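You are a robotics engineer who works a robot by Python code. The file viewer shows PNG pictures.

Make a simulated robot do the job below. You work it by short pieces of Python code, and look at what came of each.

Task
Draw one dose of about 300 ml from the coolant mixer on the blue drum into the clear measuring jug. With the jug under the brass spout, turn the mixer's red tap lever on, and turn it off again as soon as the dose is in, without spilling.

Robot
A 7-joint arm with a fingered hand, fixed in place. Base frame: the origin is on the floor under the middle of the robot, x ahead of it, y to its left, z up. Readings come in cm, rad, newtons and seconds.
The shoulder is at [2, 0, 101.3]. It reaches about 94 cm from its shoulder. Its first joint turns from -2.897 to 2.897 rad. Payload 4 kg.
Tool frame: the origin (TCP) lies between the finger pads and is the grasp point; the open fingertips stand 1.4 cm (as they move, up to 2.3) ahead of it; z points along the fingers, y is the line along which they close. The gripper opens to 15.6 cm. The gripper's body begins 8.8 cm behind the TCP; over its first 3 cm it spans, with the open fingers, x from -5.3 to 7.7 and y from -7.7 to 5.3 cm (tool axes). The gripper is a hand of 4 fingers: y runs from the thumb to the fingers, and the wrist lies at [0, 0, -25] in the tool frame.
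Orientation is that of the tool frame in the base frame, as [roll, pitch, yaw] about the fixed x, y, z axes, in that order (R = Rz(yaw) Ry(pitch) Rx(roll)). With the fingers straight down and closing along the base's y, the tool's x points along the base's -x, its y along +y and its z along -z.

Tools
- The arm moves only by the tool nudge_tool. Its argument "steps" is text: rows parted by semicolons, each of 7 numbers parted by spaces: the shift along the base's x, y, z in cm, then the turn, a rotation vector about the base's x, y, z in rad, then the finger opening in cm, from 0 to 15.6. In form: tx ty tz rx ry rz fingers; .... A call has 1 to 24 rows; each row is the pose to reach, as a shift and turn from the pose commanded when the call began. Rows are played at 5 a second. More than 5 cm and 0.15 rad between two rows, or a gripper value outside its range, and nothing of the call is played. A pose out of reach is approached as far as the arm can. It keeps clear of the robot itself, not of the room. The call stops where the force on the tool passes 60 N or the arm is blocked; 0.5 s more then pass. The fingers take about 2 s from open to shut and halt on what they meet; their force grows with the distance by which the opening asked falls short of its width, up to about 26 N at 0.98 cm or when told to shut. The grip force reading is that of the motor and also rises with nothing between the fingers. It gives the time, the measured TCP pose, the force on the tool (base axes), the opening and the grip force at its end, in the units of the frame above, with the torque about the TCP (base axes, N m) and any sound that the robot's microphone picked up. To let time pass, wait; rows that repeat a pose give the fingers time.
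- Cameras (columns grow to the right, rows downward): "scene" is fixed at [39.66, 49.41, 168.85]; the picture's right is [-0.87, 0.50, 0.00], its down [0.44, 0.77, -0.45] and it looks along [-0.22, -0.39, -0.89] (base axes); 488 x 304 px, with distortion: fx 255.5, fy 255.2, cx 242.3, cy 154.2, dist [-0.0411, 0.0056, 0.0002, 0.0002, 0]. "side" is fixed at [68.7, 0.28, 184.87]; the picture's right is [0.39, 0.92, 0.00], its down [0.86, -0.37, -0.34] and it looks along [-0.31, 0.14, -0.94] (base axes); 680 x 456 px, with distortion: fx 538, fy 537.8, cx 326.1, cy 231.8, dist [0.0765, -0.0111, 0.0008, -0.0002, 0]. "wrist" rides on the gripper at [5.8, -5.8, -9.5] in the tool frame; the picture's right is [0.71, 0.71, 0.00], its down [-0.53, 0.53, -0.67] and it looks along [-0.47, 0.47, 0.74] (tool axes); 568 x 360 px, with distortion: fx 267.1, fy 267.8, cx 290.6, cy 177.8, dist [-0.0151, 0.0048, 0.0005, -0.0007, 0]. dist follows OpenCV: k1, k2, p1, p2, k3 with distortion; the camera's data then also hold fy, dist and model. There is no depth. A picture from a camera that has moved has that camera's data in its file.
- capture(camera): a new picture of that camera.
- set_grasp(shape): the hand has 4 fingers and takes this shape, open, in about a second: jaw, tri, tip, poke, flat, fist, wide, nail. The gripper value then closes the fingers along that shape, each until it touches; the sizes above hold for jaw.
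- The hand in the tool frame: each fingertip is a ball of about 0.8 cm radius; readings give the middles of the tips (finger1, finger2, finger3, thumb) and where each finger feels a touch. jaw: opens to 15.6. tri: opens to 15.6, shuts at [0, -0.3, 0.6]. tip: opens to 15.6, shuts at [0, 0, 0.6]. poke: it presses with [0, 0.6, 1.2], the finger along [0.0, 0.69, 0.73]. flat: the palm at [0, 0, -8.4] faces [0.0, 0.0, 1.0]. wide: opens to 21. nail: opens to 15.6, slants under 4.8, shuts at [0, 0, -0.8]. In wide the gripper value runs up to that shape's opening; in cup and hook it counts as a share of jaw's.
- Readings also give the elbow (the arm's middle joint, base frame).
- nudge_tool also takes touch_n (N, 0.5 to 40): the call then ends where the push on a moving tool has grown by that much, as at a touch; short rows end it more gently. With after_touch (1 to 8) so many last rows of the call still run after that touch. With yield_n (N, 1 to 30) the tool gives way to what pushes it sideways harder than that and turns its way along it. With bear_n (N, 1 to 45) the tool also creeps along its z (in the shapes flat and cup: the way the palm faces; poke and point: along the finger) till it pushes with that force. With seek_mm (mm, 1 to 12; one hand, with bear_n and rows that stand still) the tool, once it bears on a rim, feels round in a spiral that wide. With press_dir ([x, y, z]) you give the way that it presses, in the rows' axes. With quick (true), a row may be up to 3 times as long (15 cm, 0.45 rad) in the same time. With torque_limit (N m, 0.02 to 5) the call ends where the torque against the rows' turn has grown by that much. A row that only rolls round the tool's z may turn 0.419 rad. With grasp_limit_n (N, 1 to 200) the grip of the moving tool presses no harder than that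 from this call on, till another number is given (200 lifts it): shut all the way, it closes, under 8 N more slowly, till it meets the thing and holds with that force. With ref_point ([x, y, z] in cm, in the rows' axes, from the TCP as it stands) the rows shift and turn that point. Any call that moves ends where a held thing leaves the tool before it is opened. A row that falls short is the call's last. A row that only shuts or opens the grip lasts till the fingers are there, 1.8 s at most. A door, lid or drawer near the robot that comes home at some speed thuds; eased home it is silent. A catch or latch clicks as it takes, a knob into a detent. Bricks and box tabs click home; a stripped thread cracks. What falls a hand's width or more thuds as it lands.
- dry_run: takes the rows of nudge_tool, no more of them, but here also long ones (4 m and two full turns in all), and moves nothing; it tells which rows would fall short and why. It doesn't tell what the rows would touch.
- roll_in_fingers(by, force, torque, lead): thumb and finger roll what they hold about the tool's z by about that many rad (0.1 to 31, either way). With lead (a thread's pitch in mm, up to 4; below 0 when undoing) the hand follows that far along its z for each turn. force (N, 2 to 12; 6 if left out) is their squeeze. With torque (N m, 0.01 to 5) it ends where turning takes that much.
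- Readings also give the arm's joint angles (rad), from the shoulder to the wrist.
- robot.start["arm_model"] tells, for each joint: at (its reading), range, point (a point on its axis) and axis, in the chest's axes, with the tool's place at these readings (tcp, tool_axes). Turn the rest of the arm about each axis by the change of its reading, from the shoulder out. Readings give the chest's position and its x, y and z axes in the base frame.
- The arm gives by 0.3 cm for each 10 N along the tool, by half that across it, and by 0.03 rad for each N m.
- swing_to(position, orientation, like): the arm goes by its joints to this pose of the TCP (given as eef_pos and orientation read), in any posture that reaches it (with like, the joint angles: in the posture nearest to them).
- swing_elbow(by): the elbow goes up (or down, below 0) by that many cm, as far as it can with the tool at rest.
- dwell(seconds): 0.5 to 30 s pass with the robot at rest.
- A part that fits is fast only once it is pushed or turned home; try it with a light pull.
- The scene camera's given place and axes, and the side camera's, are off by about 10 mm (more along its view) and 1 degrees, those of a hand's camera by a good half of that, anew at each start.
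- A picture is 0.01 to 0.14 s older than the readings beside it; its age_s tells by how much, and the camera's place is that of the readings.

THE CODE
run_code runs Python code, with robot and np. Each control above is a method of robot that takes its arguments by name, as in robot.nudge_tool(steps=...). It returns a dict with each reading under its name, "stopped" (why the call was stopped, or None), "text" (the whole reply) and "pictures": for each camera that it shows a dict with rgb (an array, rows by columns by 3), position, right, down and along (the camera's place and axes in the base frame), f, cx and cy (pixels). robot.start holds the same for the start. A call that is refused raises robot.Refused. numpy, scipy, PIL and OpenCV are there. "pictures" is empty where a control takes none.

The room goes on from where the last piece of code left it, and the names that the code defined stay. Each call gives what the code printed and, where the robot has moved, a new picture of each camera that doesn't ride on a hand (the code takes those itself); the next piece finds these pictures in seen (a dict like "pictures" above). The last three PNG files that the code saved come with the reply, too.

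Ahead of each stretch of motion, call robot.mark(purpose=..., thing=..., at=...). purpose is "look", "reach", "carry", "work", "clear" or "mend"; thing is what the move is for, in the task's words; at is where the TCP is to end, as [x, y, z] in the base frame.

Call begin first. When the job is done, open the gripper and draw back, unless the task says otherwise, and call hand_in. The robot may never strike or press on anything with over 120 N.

Request:
begin()

```text
The code runs in /workdir/runs/start0.
t: 0.0
eef_pos: [31.67, 10.83, 123.79]
orientation: [-3.141, 0.001, 3.141]
ft_force: [0.0, -0.4, 0.3]
ft_torque: [-0.02, 0.02, 0.01]
grip_width: 15.59
grip_force: 0.0
shape: jaw
fingertips: [[8.59, -0.05, 0.6], [-0.02, 8.59, 0.53], [-8.64, -0.03, 0.6], [0.02, -8.62, 0.59]]
joint angles: [-1.614, -0.351, -0.874, 1.428, 2.855, -1.93, 2.239]
elbow: [5.37, -8.68, 132.68]
chest position: [0.04, -0.03, 101.4]
chest axes: [[1.0, 0.0004, 0.0], [-0.0004, 1.0, 0.0], [0.0, 0.0, 1.0]]
at 0 s; pictures: scene, side
```

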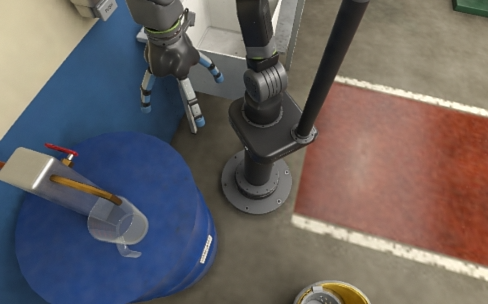

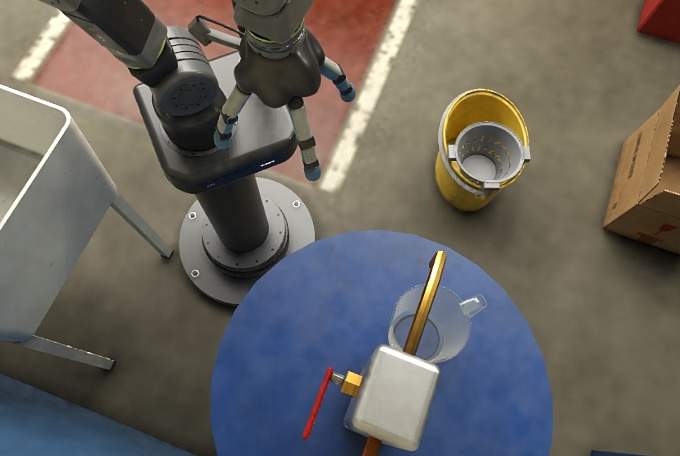

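```python
import cv2, json
from PIL import Image
print({k:v for k,v in robot.start.items() if k not in('pictures','text')})
P0=robot.start['pictures']
for k,v in P0.items(): print(k,{a:b for a,b in v.items() if a!='rgb'})
def save(p,name,box=None,s=3):
    im=p['rgb'] if isinstance(p,dict) else p
    if box: im=im[box[1]:box[3],box[0]:box[2]]
    im=cv2.resize(im,None,fx=s,fy=s,interpolation=cv2.INTER_CUBIC)
    Image.fromarray(im).save(name)
r=robot.capture(camera='wrist'); W0=r['pictures']['wrist']
print({a:b for a,b in W0.items() if a!='rgb'})
save(W0,'w0.png',s=2)
save(P0['scene'],'sc0.png',(0,120,200,290),6)
save(P0['side'],'si0.png',(280,230,520,456),5)
```

```text
{'stopped': None, 't': 0.0, 'eef_pos': [31.67, 10.83, 123.79], 'orientation': [-3.141, 0.001, 3.141], 'ft_force': [0.0, -0.4, 0.3], 'ft_torque': [-0.02, 0.02, 0.01], 'grip_width': 15.59, 'grip_force': 0.0, 'shape': 'jaw', 'fingertips': [[8.59, -0.05, 0.6], [-0.02, 8.59, 0.53], [-8.64, -0.03, 0.6], [0.02, -8.62, 0.59]], 'joint angles': [-1.614, -0.351, -0.874, 1.428, 2.855, -1.93, 2.239], 'elbow': [5.37, -8.68, 132.68], 'chest position': [0.04, -0.03, 101.4], 'chest axes': [[1.0, 0.0004, 0.0], [-0.0004, 1.0, 0.0], [0.0, 0.0, 1.0]], 'arm_model': {'at': [-1.61373, -0.35029, -0.87389, 1.42803, 2.85571, -1.92964, 2.23856], 'range': [[-2.86234, 2.86234], [-1.46608, 2.05949], [-2.56563, 2.56563], [0.03491, 2.56563], [-2.86234, 2.86234], [-2.00713, 0.95993], [-3.00197, 3.00197]], 'point': [[2.0, 0.0, -16.47], [2.0, 0.0, 0.0], [2.14, -3.35, 9.18], [5.24, -8.8, 31.41], [13.47, -3.64, 38.86], [31.67, 10.73, 47.57], [31.68, 10.73, 40.57]], 'axis': [[0.0, 0.0, -1.0], [-0.9991, -0.043, 0.0], [0.0147, -0.3429, 0.9393], [-0.6722, 0.692, 0.2632], [0.7348, 0.58, 0.3517], [0.6193, -0.7852, 0.0008], [0.0009, -0.0004, -1.0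]], 'slides': [False, False, False, False, False, False, False], 'tcp': [31.69, 10.72, 22.54], 'tool_axes': [[-1.0, -0.0001, -0.0009], [-0.0001, 1.0, -0.0004], [0.0009, -0.0004, -1.0]]}}
scene {'position': array([ 39.66,  49.41, 168.85]), 'right': array([-0.8676,  0.4972,  0.    ]), 'down': array([ 0.4438,  0.7743, -0.4511]), 'along': array([-0.2243, -0.3914, -0.8925]), 'f': 255.5, 'cx': 242.3, 'cy': 154.2, 'fy': 255.2, 'dist': array([-0.0411,  0.0056,  0.0002,  0.0002,  0.    ]), 'model': 'radial', 'age_s': 0.093}
wrist {'position': array([ 25.86,   5.05, 133.42]), 'right': array([-0.7073,  0.7069, -0.0015]), 'down': array([0.5247, 0.5264, 0.6691]), 'along': array([ 0.4737,  0.4725, -0.7432]), 'f': 267.1, 'cx': 290.6, 'cy': 177.8, 'fy': 267.8, 'dist': array([-0.0151,  0.0048,  0.0005, -0.0007,  0.    ]), 'model': 'radial', 'age_s': 0.113}
side {'position': array([ 68.7 ,   0.28, 184.87]), 'right': array([0.3946, 0.9188, 0.    ]), 'down': array([ 0.8633, -0.3708, -0.3424]), 'along': array([-0.3146,  0.1351, -0.9396]), 'f': 538.0, 'cx': 326.1, 'cy': 231.8, 'fy': 537.8, 'dist': array([ 0.0765, -0.0111,  0.0008, -0.0002,  0.    ]), 'model': 'radial', 'age_s': 0.113}
{'position': array([ 25.86,   5.05, 133.42]), 'right': array([-0.7073,  0.7069, -0.0015]), 'down': array([0.5247, 0.5264, 0.6691]), 'along': array([ 0.4737,  0.4725, -0.7432]), 'f': 267.1, 'cx': 290.6, 'cy': 177.8, 'fy': 267.8, 'dist': array([-0.0151,  0.0048,  0.0005, -0.0007,  0.    ]), 'model': 'radial', 'age_s': 0.113}
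at 0 s; pictures: w0.png, sc0.png, si0.png
```

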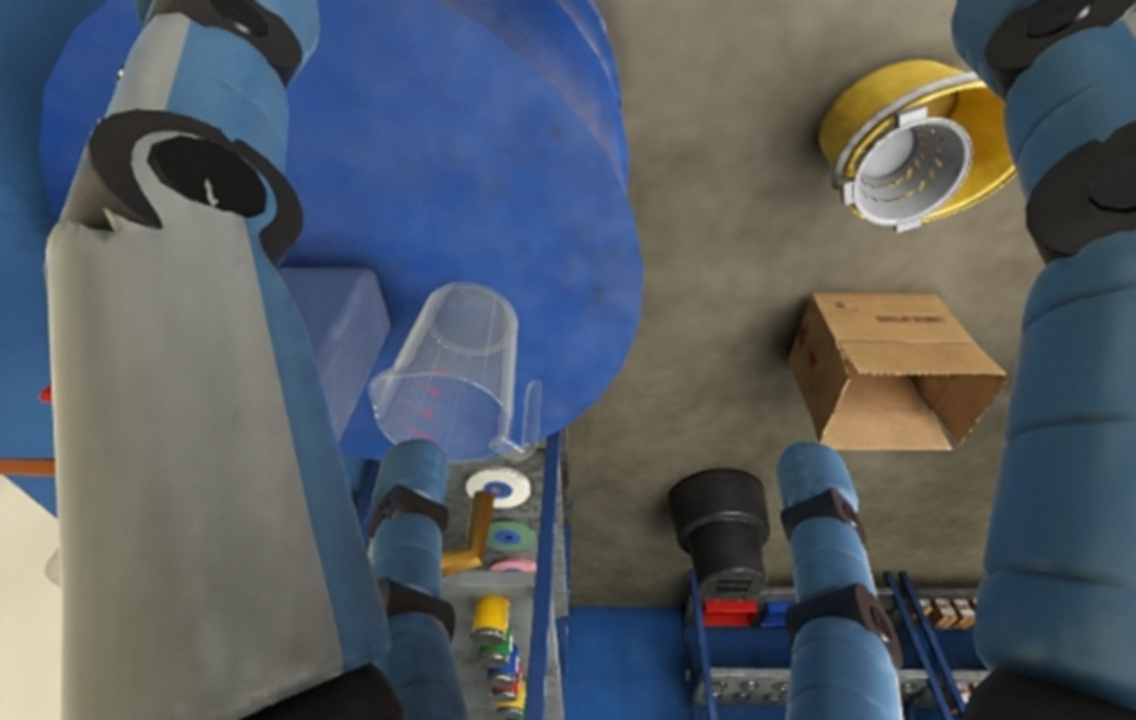

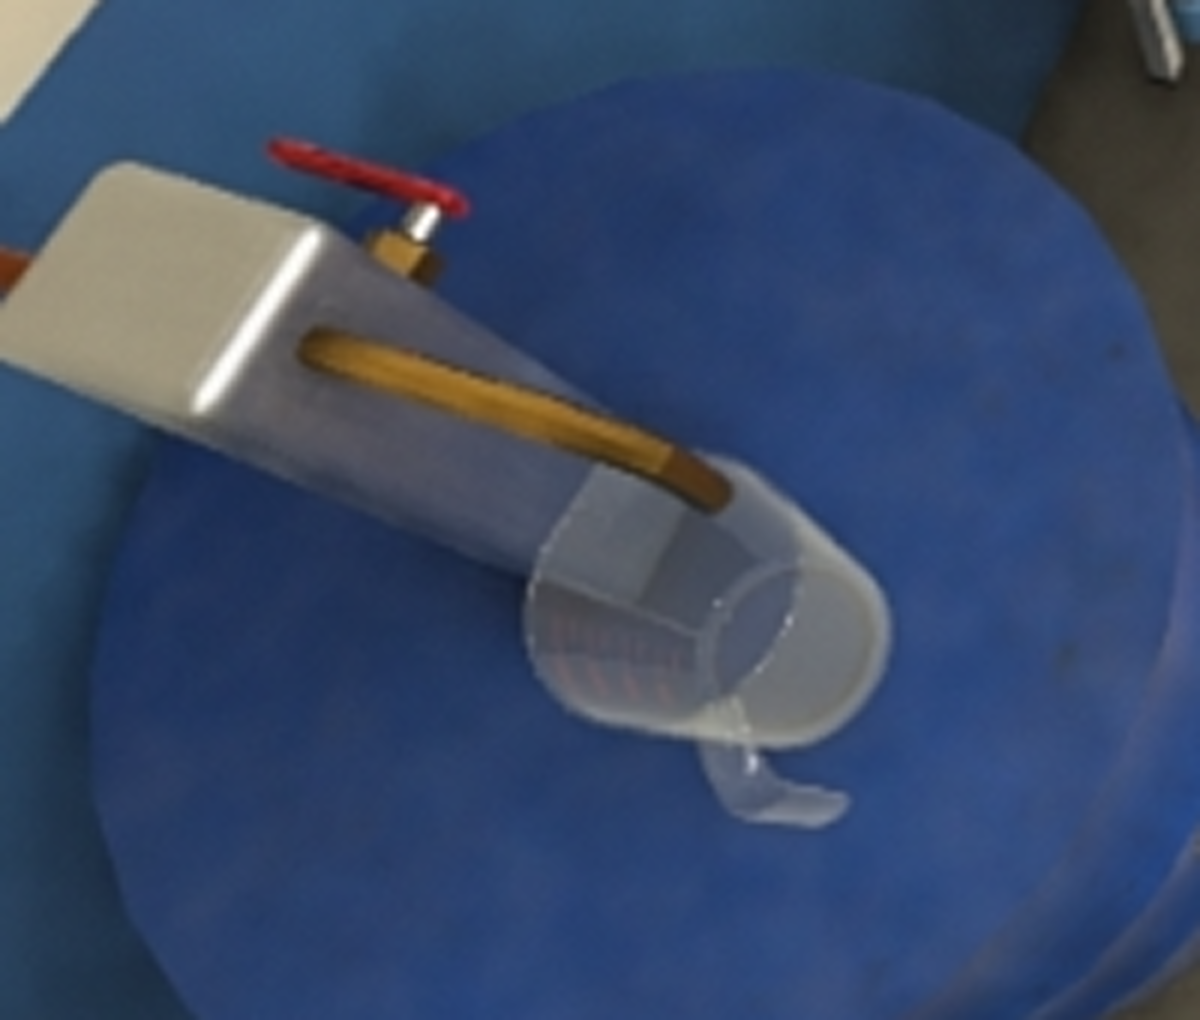

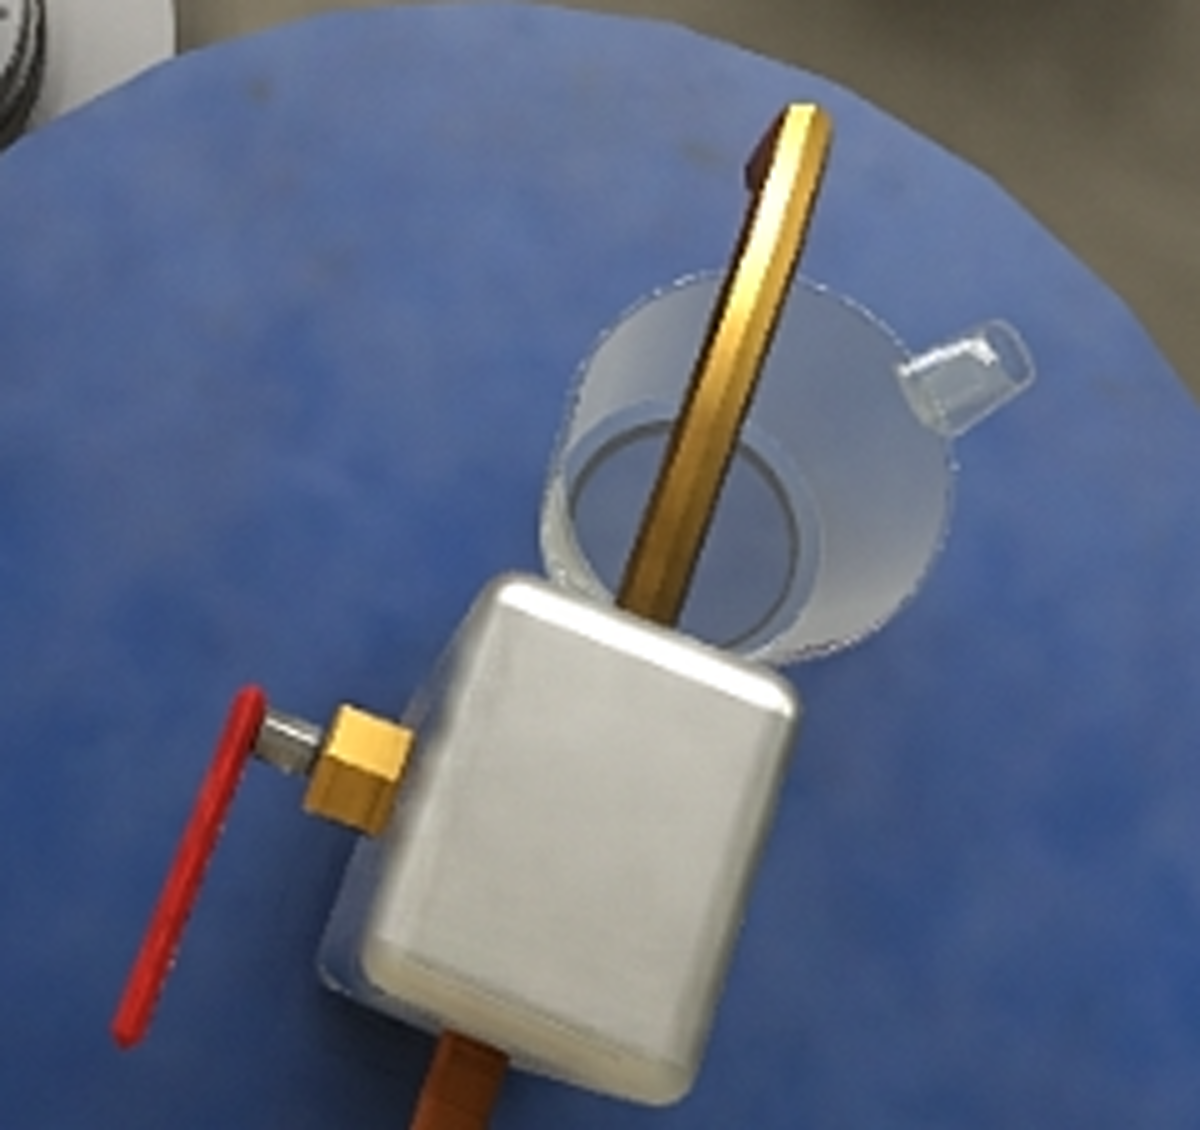

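```python
def K(p): return np.array([[p['f'],0,p['cx']],[0,p['fy'],p['cy']],[0,0,1.]])
def Rm(p): return np.array([p['right'],p['down'],p['along']])
def ray(p,uv):
    n=cv2.undistortPoints(np.array([[uv]],float),K(p),np.array(p['dist'],float))[0,0]
    d=Rm(p).T@np.array([n[0],n[1],1.]); return np.array(p['position'],float),d/np.linalg.norm(d)
def proj(p,X):
    X=np.atleast_2d(X).astype(float); c=(X-p['position'])@Rm(p).T
    return cv2.projectPoints(c,np.zeros(3),np.zeros(3),K(p),np.array(p['dist'],float))[0][:,0]
def tri(*obs):
    A=np.zeros((3,3));b=np.zeros(3);rs=[ray(p,uv) for p,uv in obs]
    for o,d in rs:
        M=np.eye(3)-np.outer(d,d);A+=M;b+=M@o
    X=np.linalg.solve(A,b)
    return X.round(2),[round(float(np.linalg.norm(np.cross(X-o,d))),2) for o,d in rs]
def onz(p,uv,z):
    o,d=ray(p,uv); return (o+d*(z-o[2])/d[2]).round(2)
SC,SI=P0['scene'],P0['side']
sc=lambda x,y:(SC,((x+.5)/6-.5,(y+.5)/6-.5+120))
si=lambda x,y:(SI,((x+.5)/5-.5+280,(y+.5)/5-.5+230))
w=lambda x,y:(W0,((x+.5)/2-.5,(y+.5)/2-.5))
print('lever tip',tri(sc(275,150),si(127,1035)))
print('lever root',tri(sc(463,207),si(252,697)))
print('stem',tri(sc(422,222),si(288,742)))
print('hex',tri(sc(403,255),si(358,770)))
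print('spout bend',tri(sc(680,462),si(806,118),w(478,558)))
print('spout tip',tri(sc(718,497),si(768,175),w(483,495)))
print('spout root',tri(sc(315,347),si(648,615)))
print('jug bottom',tri(sc(790,652),si(685,535),w(472,320)))
print('jug rim',tri(sc(663,592),si(755,467),w(445,417)))
print('handle top',tri(sc(745,795),si(1005,360),w(520,450)))
print('box corner1',tri(sc(322,228),si(500,590)))
print('box corner2',tri(sc(200,410),si(795,700)))
print('box corner3',tri(sc(120,165),si(375,960)))
save(W0,'w0b.png',(160,120,300,300),7)
```

```text
lever tip (array([ 68.19,  -2.52, 112.91]), [0.21, 0.21])
lever root (array([ 61.97,   3.59, 111.92]), [0.16, 0.16])
stem (array([ 63.42,   3.96, 112.59]), [0.17, 0.17])
hex (array([ 64.6 ,   5.25, 112.65]), [0.36, 0.36])
spout bend (array([ 54.59,  22.78, 117.03]), [1.12, 0.12, 1.19])
spout tip (array([ 54.84,  22.47, 112.5 ]), [1.33, 0.03, 1.33])
spout root (array([ 64.78,  12.69, 119.71]), [0.01, 0.01])
jug bottom (array([60.7 , 20.86, 88.98]), [1.69, 0.28, 1.82])
jug rim (array([ 60.92,  20.82, 102.63]), [1.65, 0.16, 1.7])
handle top (array([ 60.97,  29.82, 101.19]), [1.47, 0.16, 1.42])
box corner1 (array([ 62.93,   9.42, 121.33]), [0.11, 0.11])
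box corner2 (array([ 67.81,  14.5 , 121.61]), [0.07, 0.07])
box corner3 (array([ 68.96,   3.37, 121.69]), [0.23, 0.23])
at 0 s; pictures: w0b.png
```

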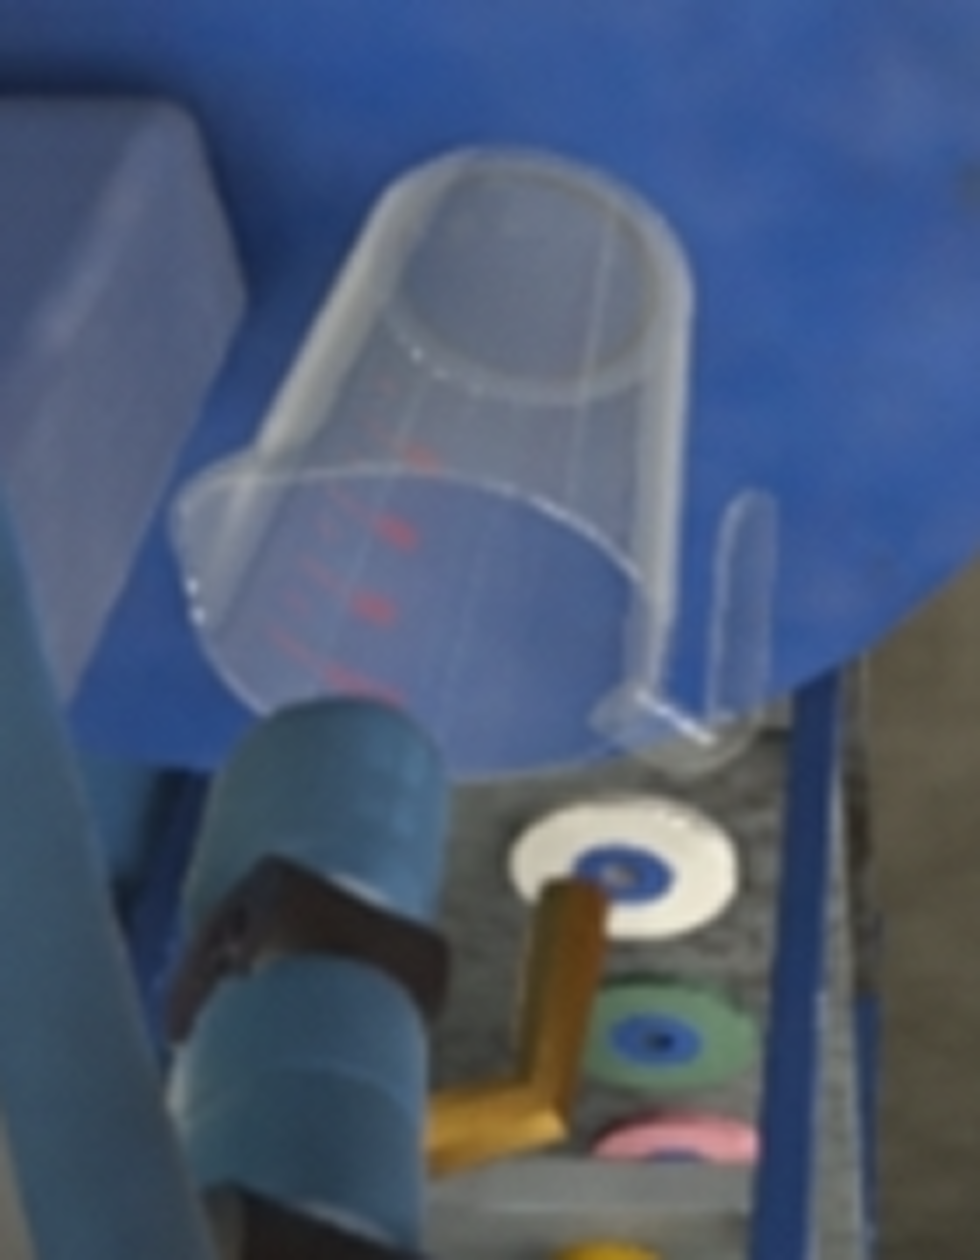

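```python
from scipy.spatial.transform import Rotation as Rot
def Rof(r): return Rot.from_euler('xyz',r['orientation']).as_matrix()
def tips(r): return np.array(r['eef_pos'])+np.array(r['fingertips'])@Rof(r).T
T0=tips(robot.start);print(T0)
def draw(p,name,pts,box,s,lines=()):
    im=p['rgb'][box[1]:box[3],box[0]:box[2]]
    im=cv2.resize(im,None,fx=s,fy=s,interpolation=cv2.INTER_CUBIC).copy()
    f=lambda X:((proj(p,X)-box[:2]+.5)*s-.5)
    if len(pts):
        for u in f(pts): cv2.circle(im,tuple(np.int32(np.round(u))),3,(255,255,0),-1)
    for L in lines:
        cv2.polylines(im,[np.int32(np.round(f(L)))],False,(0,255,0),1,cv2.LINE_AA)
    Image.fromarray(im).save(name)
def circ(c,r,n=60):
    a=np.linspace(0,2*np.pi,n);return np.array(c)+r*np.c_[np.cos(a),np.sin(a),0*a]
draw(SC,'a.png',T0,(120,0,320,220),5,[circ((0,0,0),23)])
draw(SI,'b.png',T0,(160,40,380,320),4,[circ((0,0,0),23)])
draw(W0,'c.png',T0,(0,0,568,360),2)
print(proj(SC,T0),proj(SI,T0),proj(W0,T0))
```

```text
[[ 23.08057593  10.78473496 123.18144004]
 [ 31.69562578  19.41967071 123.25492947]
 [ 40.31057615  10.79452354 123.19865818]
 [ 31.64547602   2.20966487 123.20508907]]
[[221.71335345  83.10036015]
 [204.65377764 125.11919344]
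 [152.2415468  113.16071335]
 [173.65188276  73.17904976]] [[264.71834098  69.055314  ]
 [348.4480451   97.4164972 ]
 [313.94515669 174.34991142]
 [226.70016102 142.19881328]] [[467.63462126  22.18568007]
 [384.69046662 237.52540995]
 [195.07174343 236.52029521]
 [111.2468625   21.57139043]]
at 0 s; pictures: a.png, b.png, c.png
```

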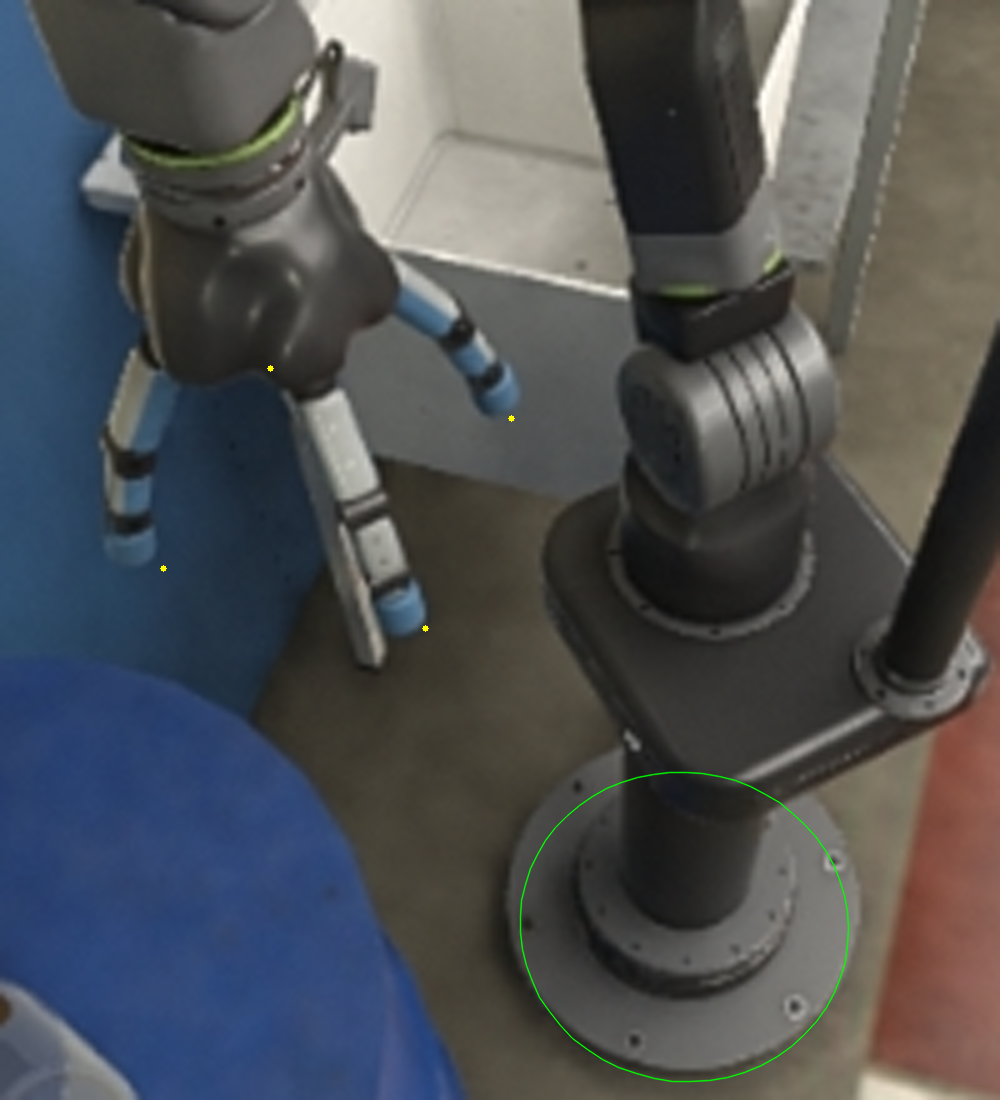

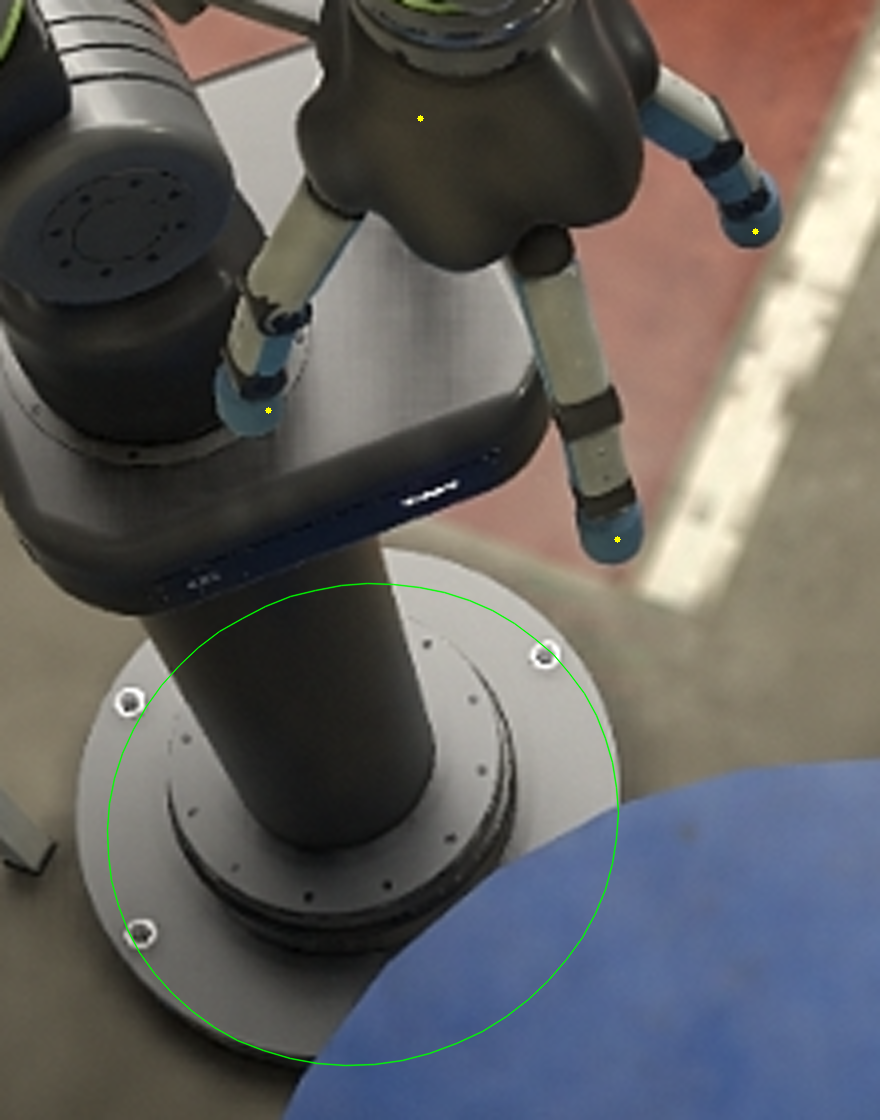

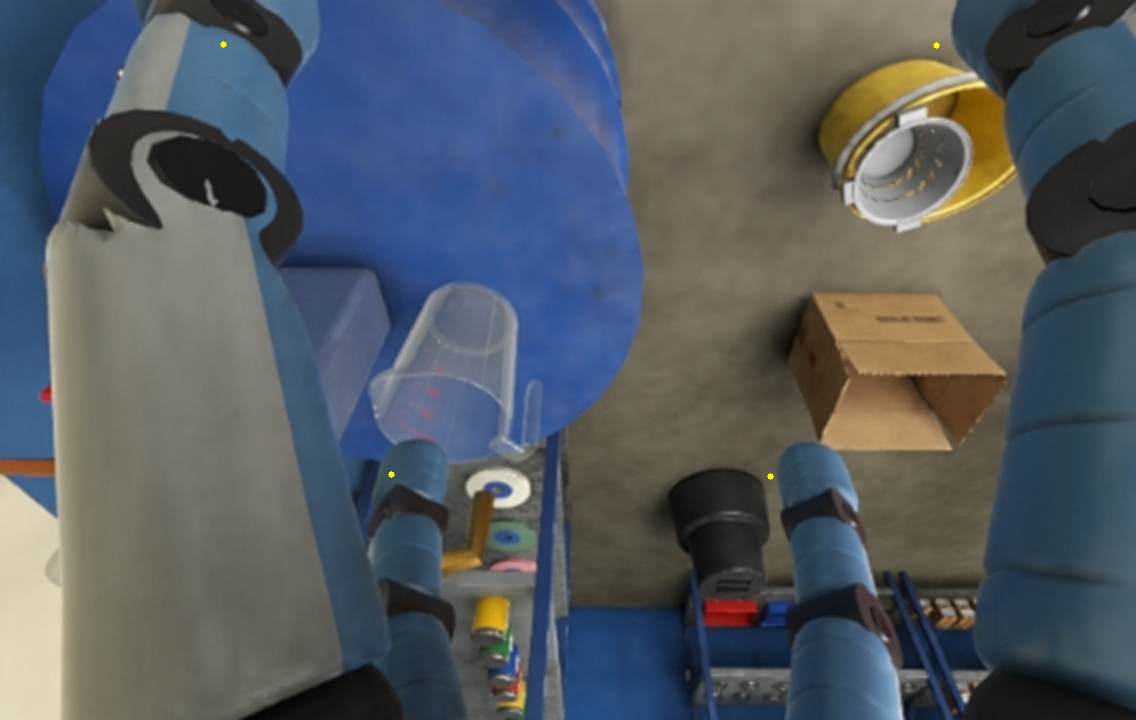

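```python
save(SI,'a.png',(420,70,680,270),4)
save(W0,'b.png',(380,20,520,240),5)
save(SC,'c.png',(200,180,400,304),5)
```

```text
at 0 s; pictures: a.png, b.png, c.png
```

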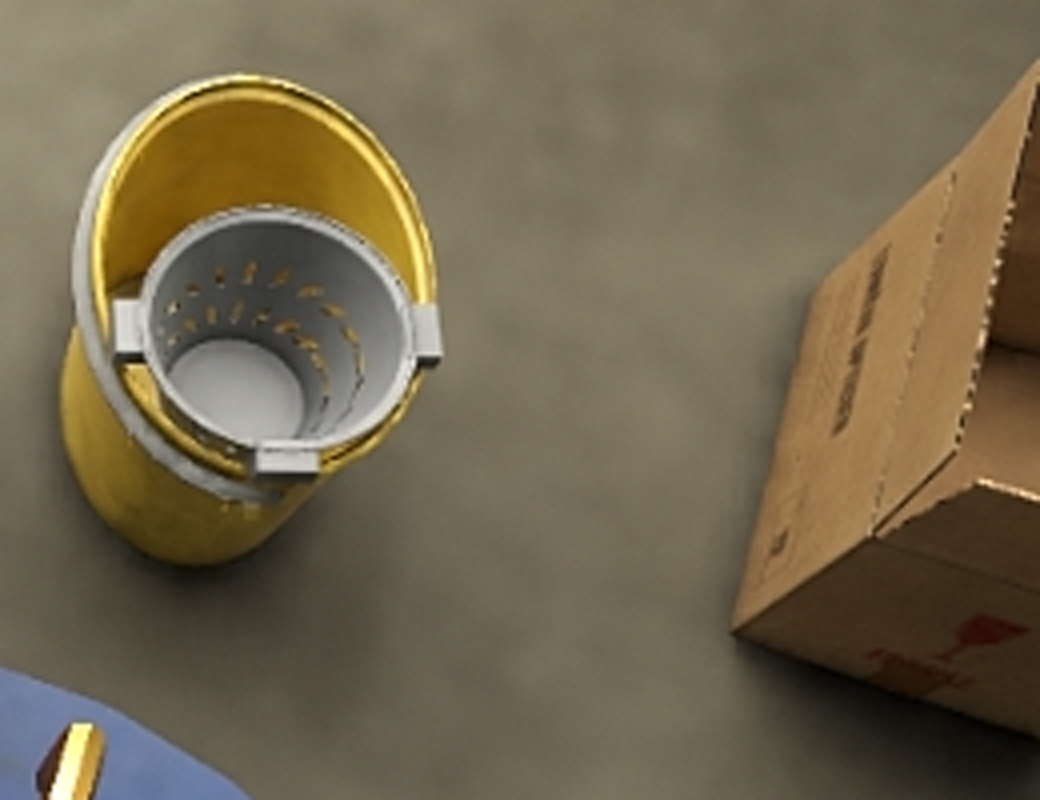

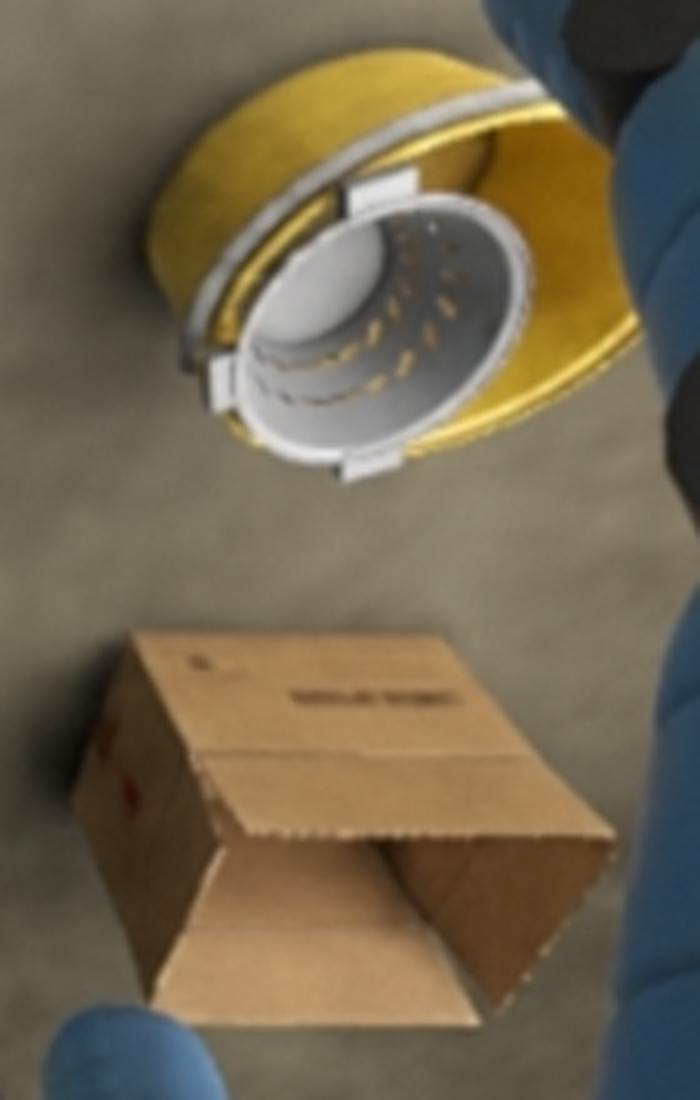

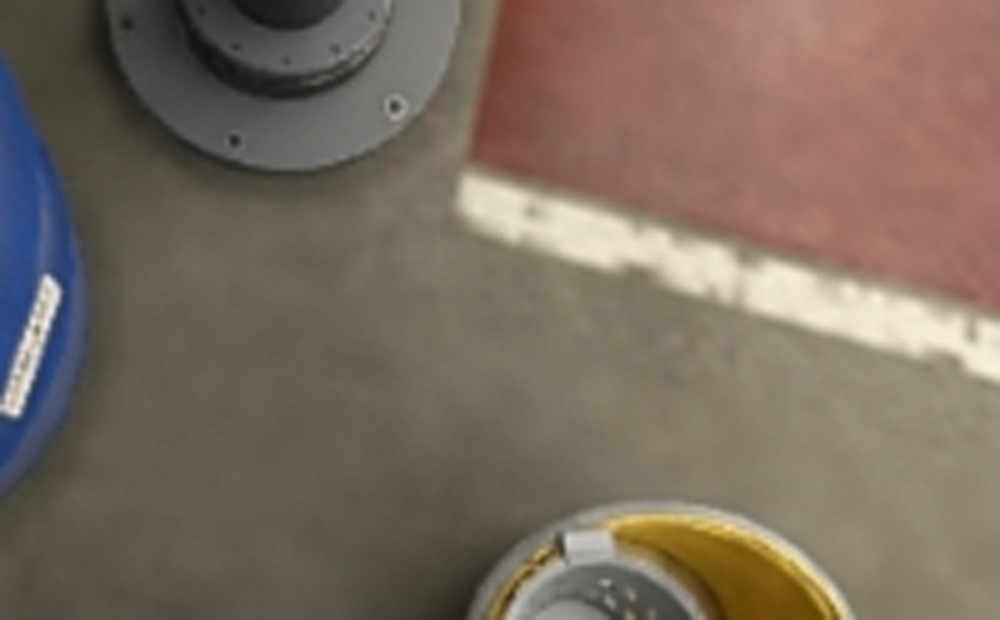

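```python
from scipy.optimize import least_squares
def px(box,s): return lambda x,y:np.array([(x+.5)/s-.5+box[0],(y+.5)/s-.5+box[1]])
sA=px((120,0),5); sB=px((160,40),4); wC=px((0,0),2); sa=px((420,70),4); wb=px((380,20),5); s_c=px((200,180),5)
sc=px((0,120),6); si=px((280,230),5); w7=px((160,120),7)
def fix(p,e):
    "e: position error (camera axes) and small turn (camera axes)"
    q=dict(p); R=Rm(p); R=Rot.from_matrix(R).as_matrix()
    q['position']=np.array(p['position'],float)+R.T@e[:3]
    R2=Rot.from_rotvec(e[3:]).as_matrix()@R
    q['right'],q['down'],q['along']=R2; return q
raw={'sc':SC,'si':SI,'w0':W0}; camof={'sc':0,'si':1,'w0':2}
known=[('sc',T0[0],sA(496,393),1),('sc',T0[1],sA(403,612),1),('sc',T0[2],sA(130,541),1),
 ('si',T0[1],sB(750,219),1.2),('si',T0[2],sB(610,531),1.2),('si',T0[3],sB(250,403),1.2),
 ('w0',T0[1],wC(812,474),3),('w0',T0[2],wC(414,470),3)]
bolts=[('sc',2,sA(834,861)),('sc',1,sA(795,1005)),('sc',0,sA(634,1040)),('sc',-1,sA(528,923)),('sc',-2,sA(577,786)),
 ('si',1,sB(545,654)),('si',-3,sB(130,702)),('si',-2,sB(141,933))]
pts={'tab1':([('si',sa(129,326)),('w0',wb(381,190)),('sc',s_c(588,544))],None,.6),
'tab2':([('si',sa(287,462)),('w0',wb(222,382))],None,.6),
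'tab3':([('si',sa(428,330)),('w0',wb(372,464))],None,.6),
'bx1':([('si',sa(732,631)),('w0',wb(132,632))],0,.6),
'bx2':([('si',sa(815,288)),('w0',wb(443,636))],0,1),
'bx3':([('si',sa(873,537)),('w0',wb(190,752))],None,.7),
'bx4':([('si',sa(955,170)),('w0',wb(540,757))],None,1),
'wl1':([('sc',s_c(463,171)),('si',sB(638,592))],0,1),
'wl2':([('sc',s_c(455,215)),('si',sB(688,613))],0,1),
'sp1':([('sc',sc(1120,350)),('si',si(260,88)),('w0',wC(557,132))],'d',.6),
'sp2':([('sc',sc(1068,657)),('si',si(700,152)),('w0',wC(598,295))],'d',.8),
'ltip':([('sc',sc(280,152)),('si',si(127,1032))],None,1),
'lroot':([('sc',sc(458,206)),('si',si(250,700))],None,1),
'bend':([('sc',sc(680,462)),('si',si(806,122)),('w0',w7(548,1112))],None,1),
'stip':([('sc',sc(716,495)),('si',si(768,175)),('w0',w7(575,890))],None,1),
'jb':([('sc',sc(790,652)),('si',si(685,535)),('w0',w7(530,278))],None,1),
'c1':([('sc',sc(322,228)),('si',si(505,590))],None,1.5),
'c2':([('sc',sc(200,410)),('si',si(790,700))],None,1.5),
}
def BA(verbose=True):
    names=list(pts)
    X0=[tri(*[(raw[c],tuple(u)) for c,u in pts[n][0]])[0] for n in names]
    x0=np.r_[np.zeros(18),[21,2,np.pi/4,88.5,0,0],np.ravel(X0)]
    def res(x):
        cams={k:fix(raw[k],x[6*camof[k]:6*camof[k]+6]) for k in raw}; r=[]
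        for i,(a,b) in enumerate([(.8,.012),(.8,.012),(.5,.008)]):
            r+=list(x[6*i:6*i+3]/np.array([a,a,1.5*a]))+list(x[6*i+3:6*i+6]/b)
        for c,X,u,s in known: r+=list((proj(cams[c],X)[0]-u)/s)
        R,z,ph,zd,bx,by=x[18:24]; r+=[bx/.3,by/.3,(z-2)/1.5]
        for c,k,u in bolts: r+=list((proj(cams[c],[bx+R*np.cos(ph+k*np.pi/3),by+R*np.sin(ph+k*np.pi/3),z])[0]-u)/.4)
        for j,n in enumerate(names):
            X=x[24+3*j:27+3*j]; ob,zz,s=pts[n]
            for c,u in ob: r+=list((proj(cams[c],X)[0]-u)/s)
            if zz is not None: r.append((X[2]-(zd if zz=='d' else zz))/.2)
        return np.array(r)
    S=least_squares(res,x0,loss='soft_l1'); x=S.x
    cov=np.linalg.inv(S.jac.T@S.jac); sd=np.sqrt(np.diag(cov))
    E=[x[0:6],x[6:12],x[12:18]]
    if verbose:
        print('cost',S.cost,len(S.fun)); print(np.round(E,3)); print(x[18:24].round(2))
        cams={k:fix(raw[k],E[camof[k]]) for k in raw}
        for c,X,u,s in known: print(c,(proj(cams[c],X)[0]-u).round(1),end=' ')
        print()
        for j,n in enumerate(names):
            X=x[24+3*j:27+3*j]
            print(n,X.round(2),sd[24+3*j:27+3*j].round(2),[(proj(cams[c],X)[0]-u).round(1).tolist() for c,u in pts[n][0]])
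    return E
E=BA()
SCf,SIf,W0f=fix(SC,E[0]),fix(SI,E[1]),fix(W0,E[2])
```

```text
cost 15.563044981634416 143
[[ 1.059e+00 -2.550e-01  1.512e+00  1.300e-02  4.000e-03  1.900e-02]
 [-3.700e-02 -1.110e-01  1.019e+00  3.000e-03 -3.000e-03 -7.000e-03]
 [-6.900e-01  2.340e-01  7.330e-01 -1.000e-03  1.500e-02  2.000e-03]]
[ 2.138e+01  5.140e+00  7.600e-01  8.819e+01 -1.200e-01  3.000e-02]
sc [0.1 0.1] sc [-0.1 -0.7] sc [1.1 0.2] si [-0.6 -0.2] si [-0.1  0.2] si [1. 0.] w0 [-1.1  0.4] w0 [-0.5  0.3] 
tab1 [ 7.82 71.4  28.17] [0.58 0.59 1.06] [[-0.1, 0.2], [0.2, 0.1], [0.1, -0.1]]
tab2 [23.6  76.8  28.69] [0.63 0.78 1.2 ] [[-0.0, 0.1], [0.1, 0.1]]
tab3 [18.06 92.47 29.06] [0.73 0.93 1.24] [[-0.0, 0.1], [0.1, 0.0]]
bx1 [ 45.69 118.52  -0.  ] [0.91 0.75 0.2 ] [[-0.0, -0.0], [-0.1, 0.0]]
bx2 [1.9330e+01 1.4474e+02 1.0000e-02] [1.11 0.88 0.2 ] [[0.2, -0.3], [-0.5, -0.6]]
bx3 [ 46.02 118.78  21.9 ] [0.86 1.34 1.49] [[-0.1, 0.2], [0.4, 0.2]]
bx4 [ 20.41 143.3   23.  ] [1.19 2.14 2.16] [[0.1, -1.0], [-2.6, -0.3]]
wl1 [-9.6  31.78  0.  ] [0.64 0.46 0.2 ] [[-0.0, 0.1], [-0.1, -0.0]]
wl2 [-5.74e+00  3.54e+01 -1.00e-02] [0.65 0.5  0.2 ] [[-0.3, -1.0], [0.5, -0.1]]
sp1 [39.84 14.07 88.16] [0.18 0.16 0.35] [[-0.1, 0.1], [0.1, -0.2], [-0.2, -0.0]]
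sp2 [48.75 28.04 88.23] [0.26 0.26 0.35] [[-0.1, -0.2], [0.5, -0.0], [-0.0, -0.5]]
ltip [ 68.11  -2.38 109.91] [0.33 0.29 0.46] [[0.1, -0.2], [0.1, 0.1]]
lroot [ 61.88   3.79 109.46] [0.28 0.25 0.43] [[0.0, -0.1], [0.0, 0.0]]
bend [ 54.79  22.8  116.29] [0.24 0.2  0.21] [[-1.9, 0.0], [-0.1, -0.2], [0.3, -0.3]]
stip [ 54.9   22.59 111.7 ] [0.24 0.21 0.23] [[0.7, -0.1], [-0.1, 0.4], [0.0, 0.3]]
jb [61.03 21.08 87.77] [0.32 0.3  0.47] [[0.9, -0.2], [-0.2, 0.4], [0.1, 0.5]]
c1 [ 62.75   9.88 119.  ] [0.3  0.26 0.49] [[-0.5, 0.8], [-0.4, -0.3]]
c2 [ 67.68  14.87 119.12] [0.33 0.28 0.44] [[-0.2, 0.3], [-0.2, -0.1]]
at 0 s; pictures: none, as the robot has not moved
```

```python
def cdist(p,c,r,uvs):
    C=proj(p,circ(c,r,720)); ctr=C.mean(0); out=[]
    for u in uvs:
        d=np.linalg.norm(C-u,axis=1); i=d.argmin()
        t=C[(i+1)%719]-C[i-1]; n=np.array([t[1],-t[0]]); n/=np.linalg.norm(n); out.append((u-C[i])@n)
    return out
rim=[(SIf,[si(*a) for a in [(600,335),(660,290),(715,272),(800,278),(870,312),(953,470),(940,545),(905,605),(850,645),(790,663)]]),
     (SCf,[sc(*a) for a in [(527,610),(535,660),(570,705),(620,720),(690,710),(760,668),(790,620),(800,570),(785,520)]]),
     (W0f,[w7(*a) for a in [(400,467),(480,483),(560,520),(630,575),(540,765),(470,775),(250,710),(205,640)]])]
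f=lambda x:np.concatenate([cdist(p,x[:3],x[3],u) for p,u in rim])
S=least_squares(f,[61,21,101.5,5.7],diff_step=1e-3);print(S.x,S.fun.round(1));RIM=S.x
print('handle outer top',tri((SCf,sc(745,800)),(SIf,si(1015,352)),(W0f,w7(715,760))))
print('handle end',tri((SCf,sc(835,805)),(W0f,w7(752,497))))
for z in (100.5,101,101.5): print(z,[onz(SIf,si(*a),z) for a in [(995,318),(1035,382),(900,372),(945,437)]])
L=[circ(RIM[:3],RIM[3]),circ((RIM[0],RIM[1],88),4.8)]
draw(SIf,'a.png',[],(370,260,500,380),8,L);draw(SCf,'b.png',[],(75,185,160,270),10,L);draw(W0f,'c.png',[],(175,130,285,245),8,L)
```

```text
[ 60.95581106  20.90478788 102.36612575   5.85624782] [-0.3 -0.1 -0.5 -0.8 -1.1 -0.7 -0.2 -0.4 -0.4 -0.6 -0.   0.1  0.3  1.1
  1.1  0.   0.1  0.4  1.6 -0.3  0.1  0.6  0.3  1.3  1.  -0.3  1. ]
handle outer top (array([ 61.1 ,  30.36, 100.83]), [0.13, 0.12, 0.12])
handle end (array([60.65, 30.04, 91.05]), [0.09, 0.09])
100.5 [array([ 59.76,  30.4 , 100.5 ]), array([ 62.03,  30.53, 100.5 ]), array([ 60.1 ,  26.85, 100.5 ]), array([ 62.44,  27.14, 100.5 ])]
101 [array([ 59.81,  30.22, 101.  ]), array([ 62.07,  30.35, 101.  ]), array([ 60.15,  26.69, 101.  ]), array([ 62.48,  26.98, 101.  ])]
101.5 [array([ 59.86,  30.04, 101.5 ]), array([ 62.11,  30.17, 101.5 ]), array([ 60.2 ,  26.53, 101.5 ]), array([ 62.51,  26.82, 101.5 ])]
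at 0 s; pictures: a.png, b.png, c.png
```

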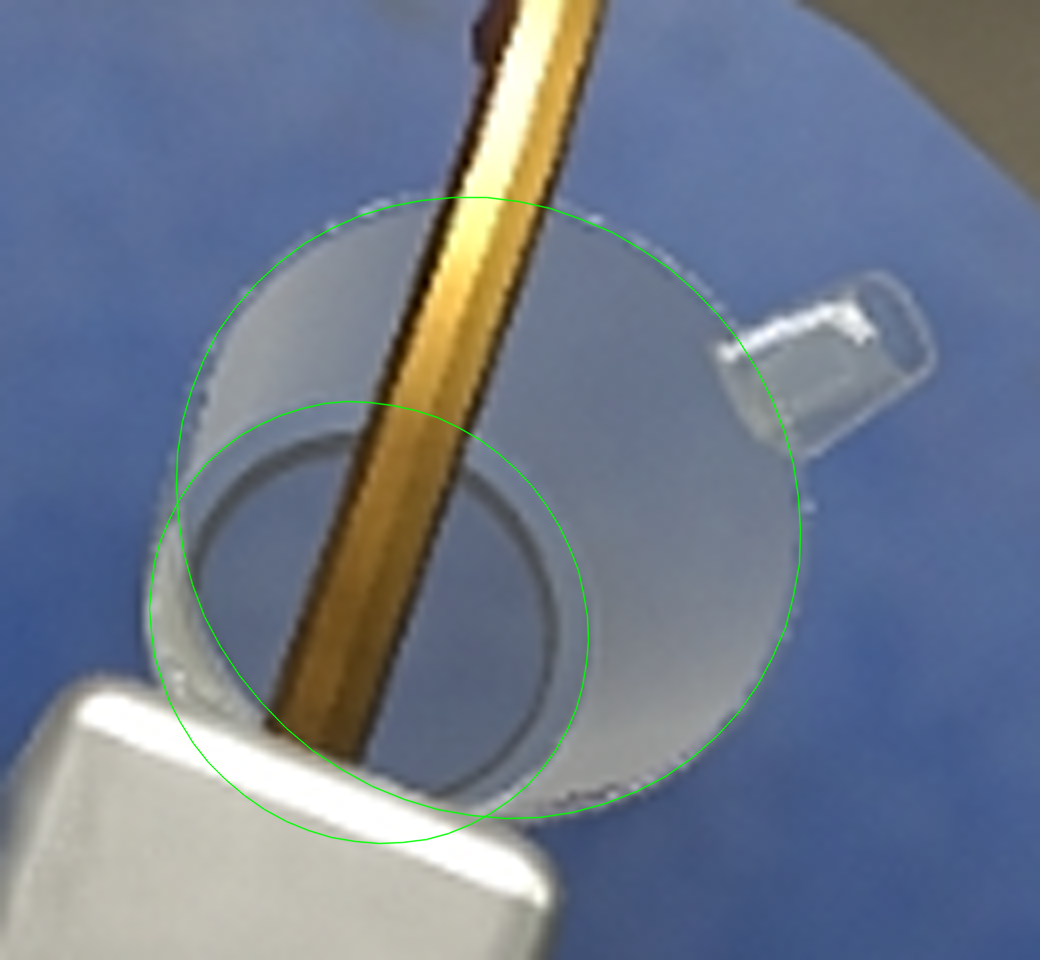

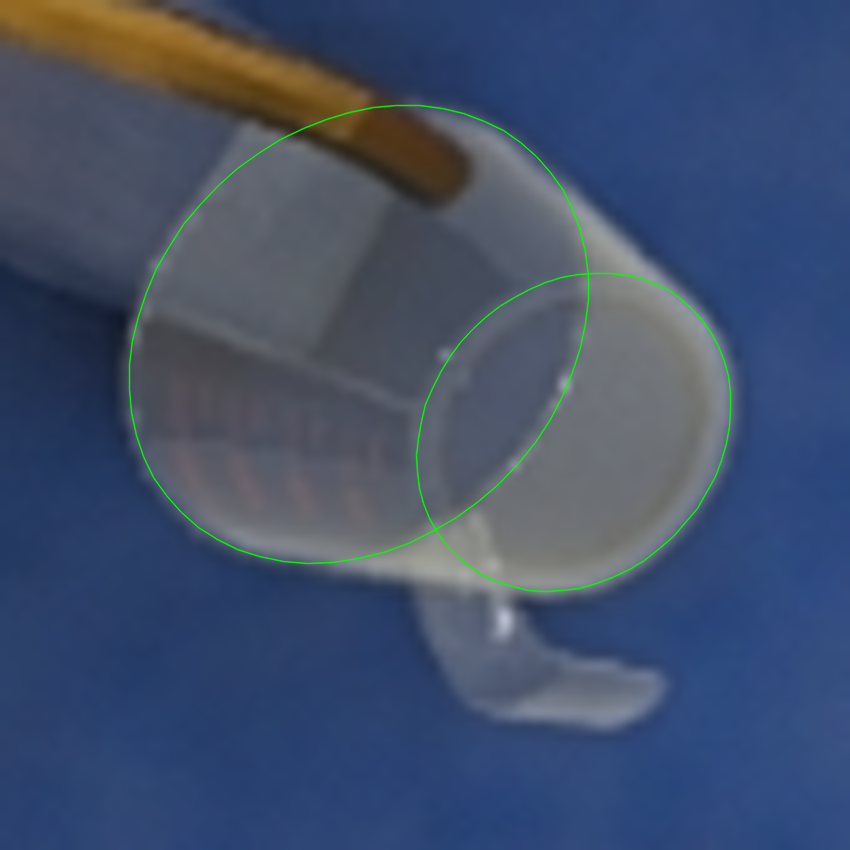

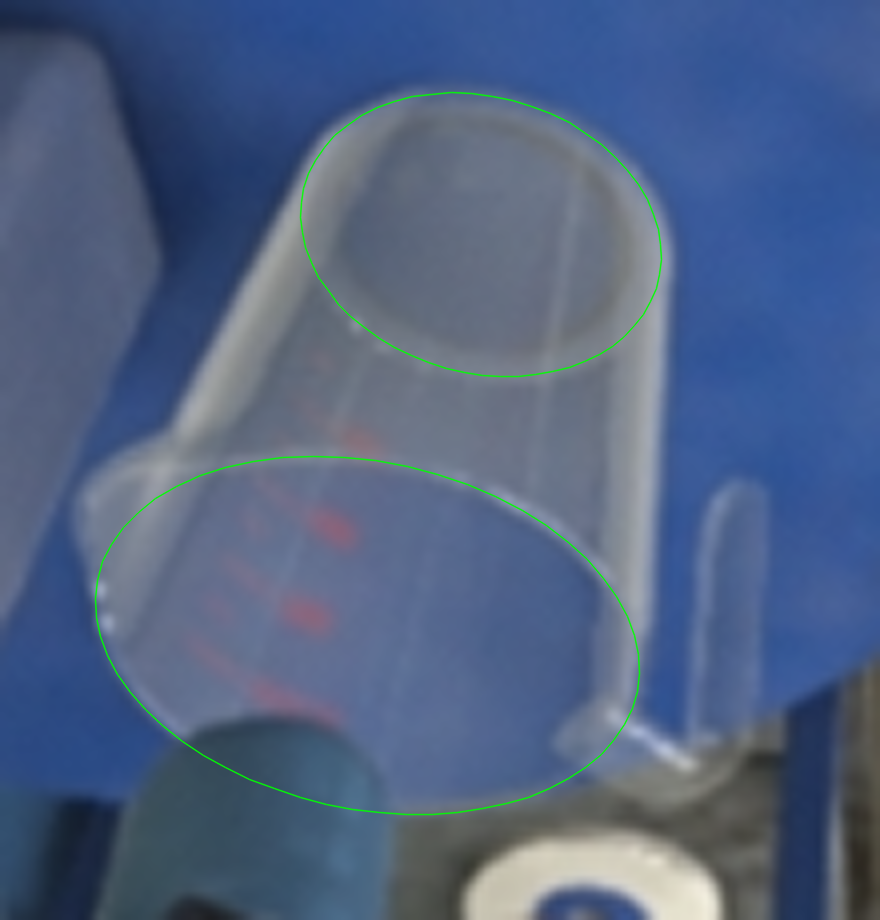

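```python
AM=robot.start['arm_model']; CH=np.array([0.04,-0.03,101.4])
q0=np.array(AM['at']); PT=np.array(AM['point']); AX=np.array(AM['axis']); AX/=np.linalg.norm(AX,axis=1)[:,None]; RG=np.array(AM['range'])
def FK(q):
    R=np.eye(3); t=np.zeros(3); J=[]
    for i in range(7):
        J.append(R@PT[i]+t+CH)
        Ri=Rot.from_rotvec(AX[i]*(q[i]-q0[i])).as_matrix(); ti=PT[i]-Ri@PT[i]
        t=R@ti+t; R=R@Ri
    return R@np.array(AM['tcp'])+t+CH, R@np.array(AM['tool_axes']).T, np.array(J)
def IK(p,R,q):
    q=np.array(q,float)
    def e(q):
        a,b,_=FK(q); return np.r_[(p-a)/30,Rot.from_matrix(R@b.T).as_rotvec()]
    for it in range(40):
        r=e(q)
        if np.linalg.norm(r)<1e-4: break
        Jm=np.array([(r-e(q+1e-5*np.eye(7)[i]))/1e-5 for i in range(7)]).T
        q=q+Jm.T@np.linalg.solve(Jm@Jm.T+1e-4*np.eye(6),r)
    return q,np.linalg.norm(e(q))
def Rz(a): return Rot.from_rotvec([0,0,a]).as_matrix()
Rdown=np.diag([-1.,1,-1])
def lean(lx,ly,yaw):
    # wrist leans to -x by lx and to +y by ly (degrees)
    return Rot.from_rotvec([0,-np.radians(lx),0]).as_matrix()@Rot.from_rotvec([-np.radians(ly),0,0]).as_matrix()@Rz(np.radians(yaw))@Rdown
def row(p,R,g,pc,Rc): return ' '.join('%.4f'%v for v in np.r_[np.array(p)-pc,Rot.from_matrix(R@Rc.T).as_rotvec(),g])
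pc=np.array(robot.start['eef_pos']);Rc=Rof(robot.start)
G=np.array([61.0,28.4,100.0])
for yaw in (-90,90,179):
    Rg=lean(16,12,yaw); q=q0.copy()
    for s in np.linspace(0,1,15)[1:]:
        q,er=IK(pc+s*(G-pc),lean(16*s,12*s,yaw*s),q)
    print(yaw,q.round(2),er,FK(q)[2][[3,5]].round(1),Rg[:,2].round(2))
    print(robot.dry_run(steps=';'.join(row(pc+s*(G-pc),lean(16*s,12*s,yaw*s),7,pc,Rc) for s in (.25,.5,.75,1)))['text'])
```

```text
-90 [-1.    0.99 -1.12  0.85  3.72 -1.44  3.43] 1.744592713462601e-07 [[ 20.   21.8 117.9]
 [ 54.2  33.6 123.5]] [ 0.27 -0.21 -0.94]
would fall short: row 2, 3, 4 (row 2: joint 1, 7 at its end (1 is at the shoulder); short by 0.5 cm and 0.017 rad; another posture of the arm reaches the last pose)
fingertips at the last pose, as now bent (base frame): [[61.7, 36.6, 97.8], [69.5, 28.2, 101.9], [60.7, 19.8, 101.2], [52.9, 28.2, 97.1]]
90 [-0.93  0.9  -0.85  0.85  3.48 -1.4   0.38] 5.426299475936327e-05 [[ 20.5  19.9 119.7]
 [ 54.2  33.6 123.5]] [ 0.27 -0.21 -0.94]
would fall short: row 3, 4 (row 3: joint 1 at its end (1 is at the shoulder); short by 3.6 cm and 0.14 rad; another posture of the arm reaches the last pose)
fingertips at the last pose, as now bent (base frame): [[60.7, 19.8, 101.2], [52.9, 28.2, 97.1], [61.7, 36.6, 97.8], [69.5, 28.2, 101.9]]
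179 [-3.28 -1.01 -1.98  0.85  1.9  -1.66 -0.65] 5.6617360300755096e-05 [[ 29.6   7.1 117.6]
 [ 54.2  33.6 123.5]] [ 0.27 -0.21 -0.94]
would fall short: row 3, 4 (row 3: joint 1 at its end (1 is at the shoulder); short by 3.7 cm and 0.244 rad; another posture of the arm reaches the last pose)
fingertips at the last pose, as now bent (base frame): [[69.4, 28.0, 101.9], [60.6, 19.8, 101.2], [52.9, 28.3, 97.1], [61.8, 36.6, 97.8]]
at 0 s; pictures: scene, side
```

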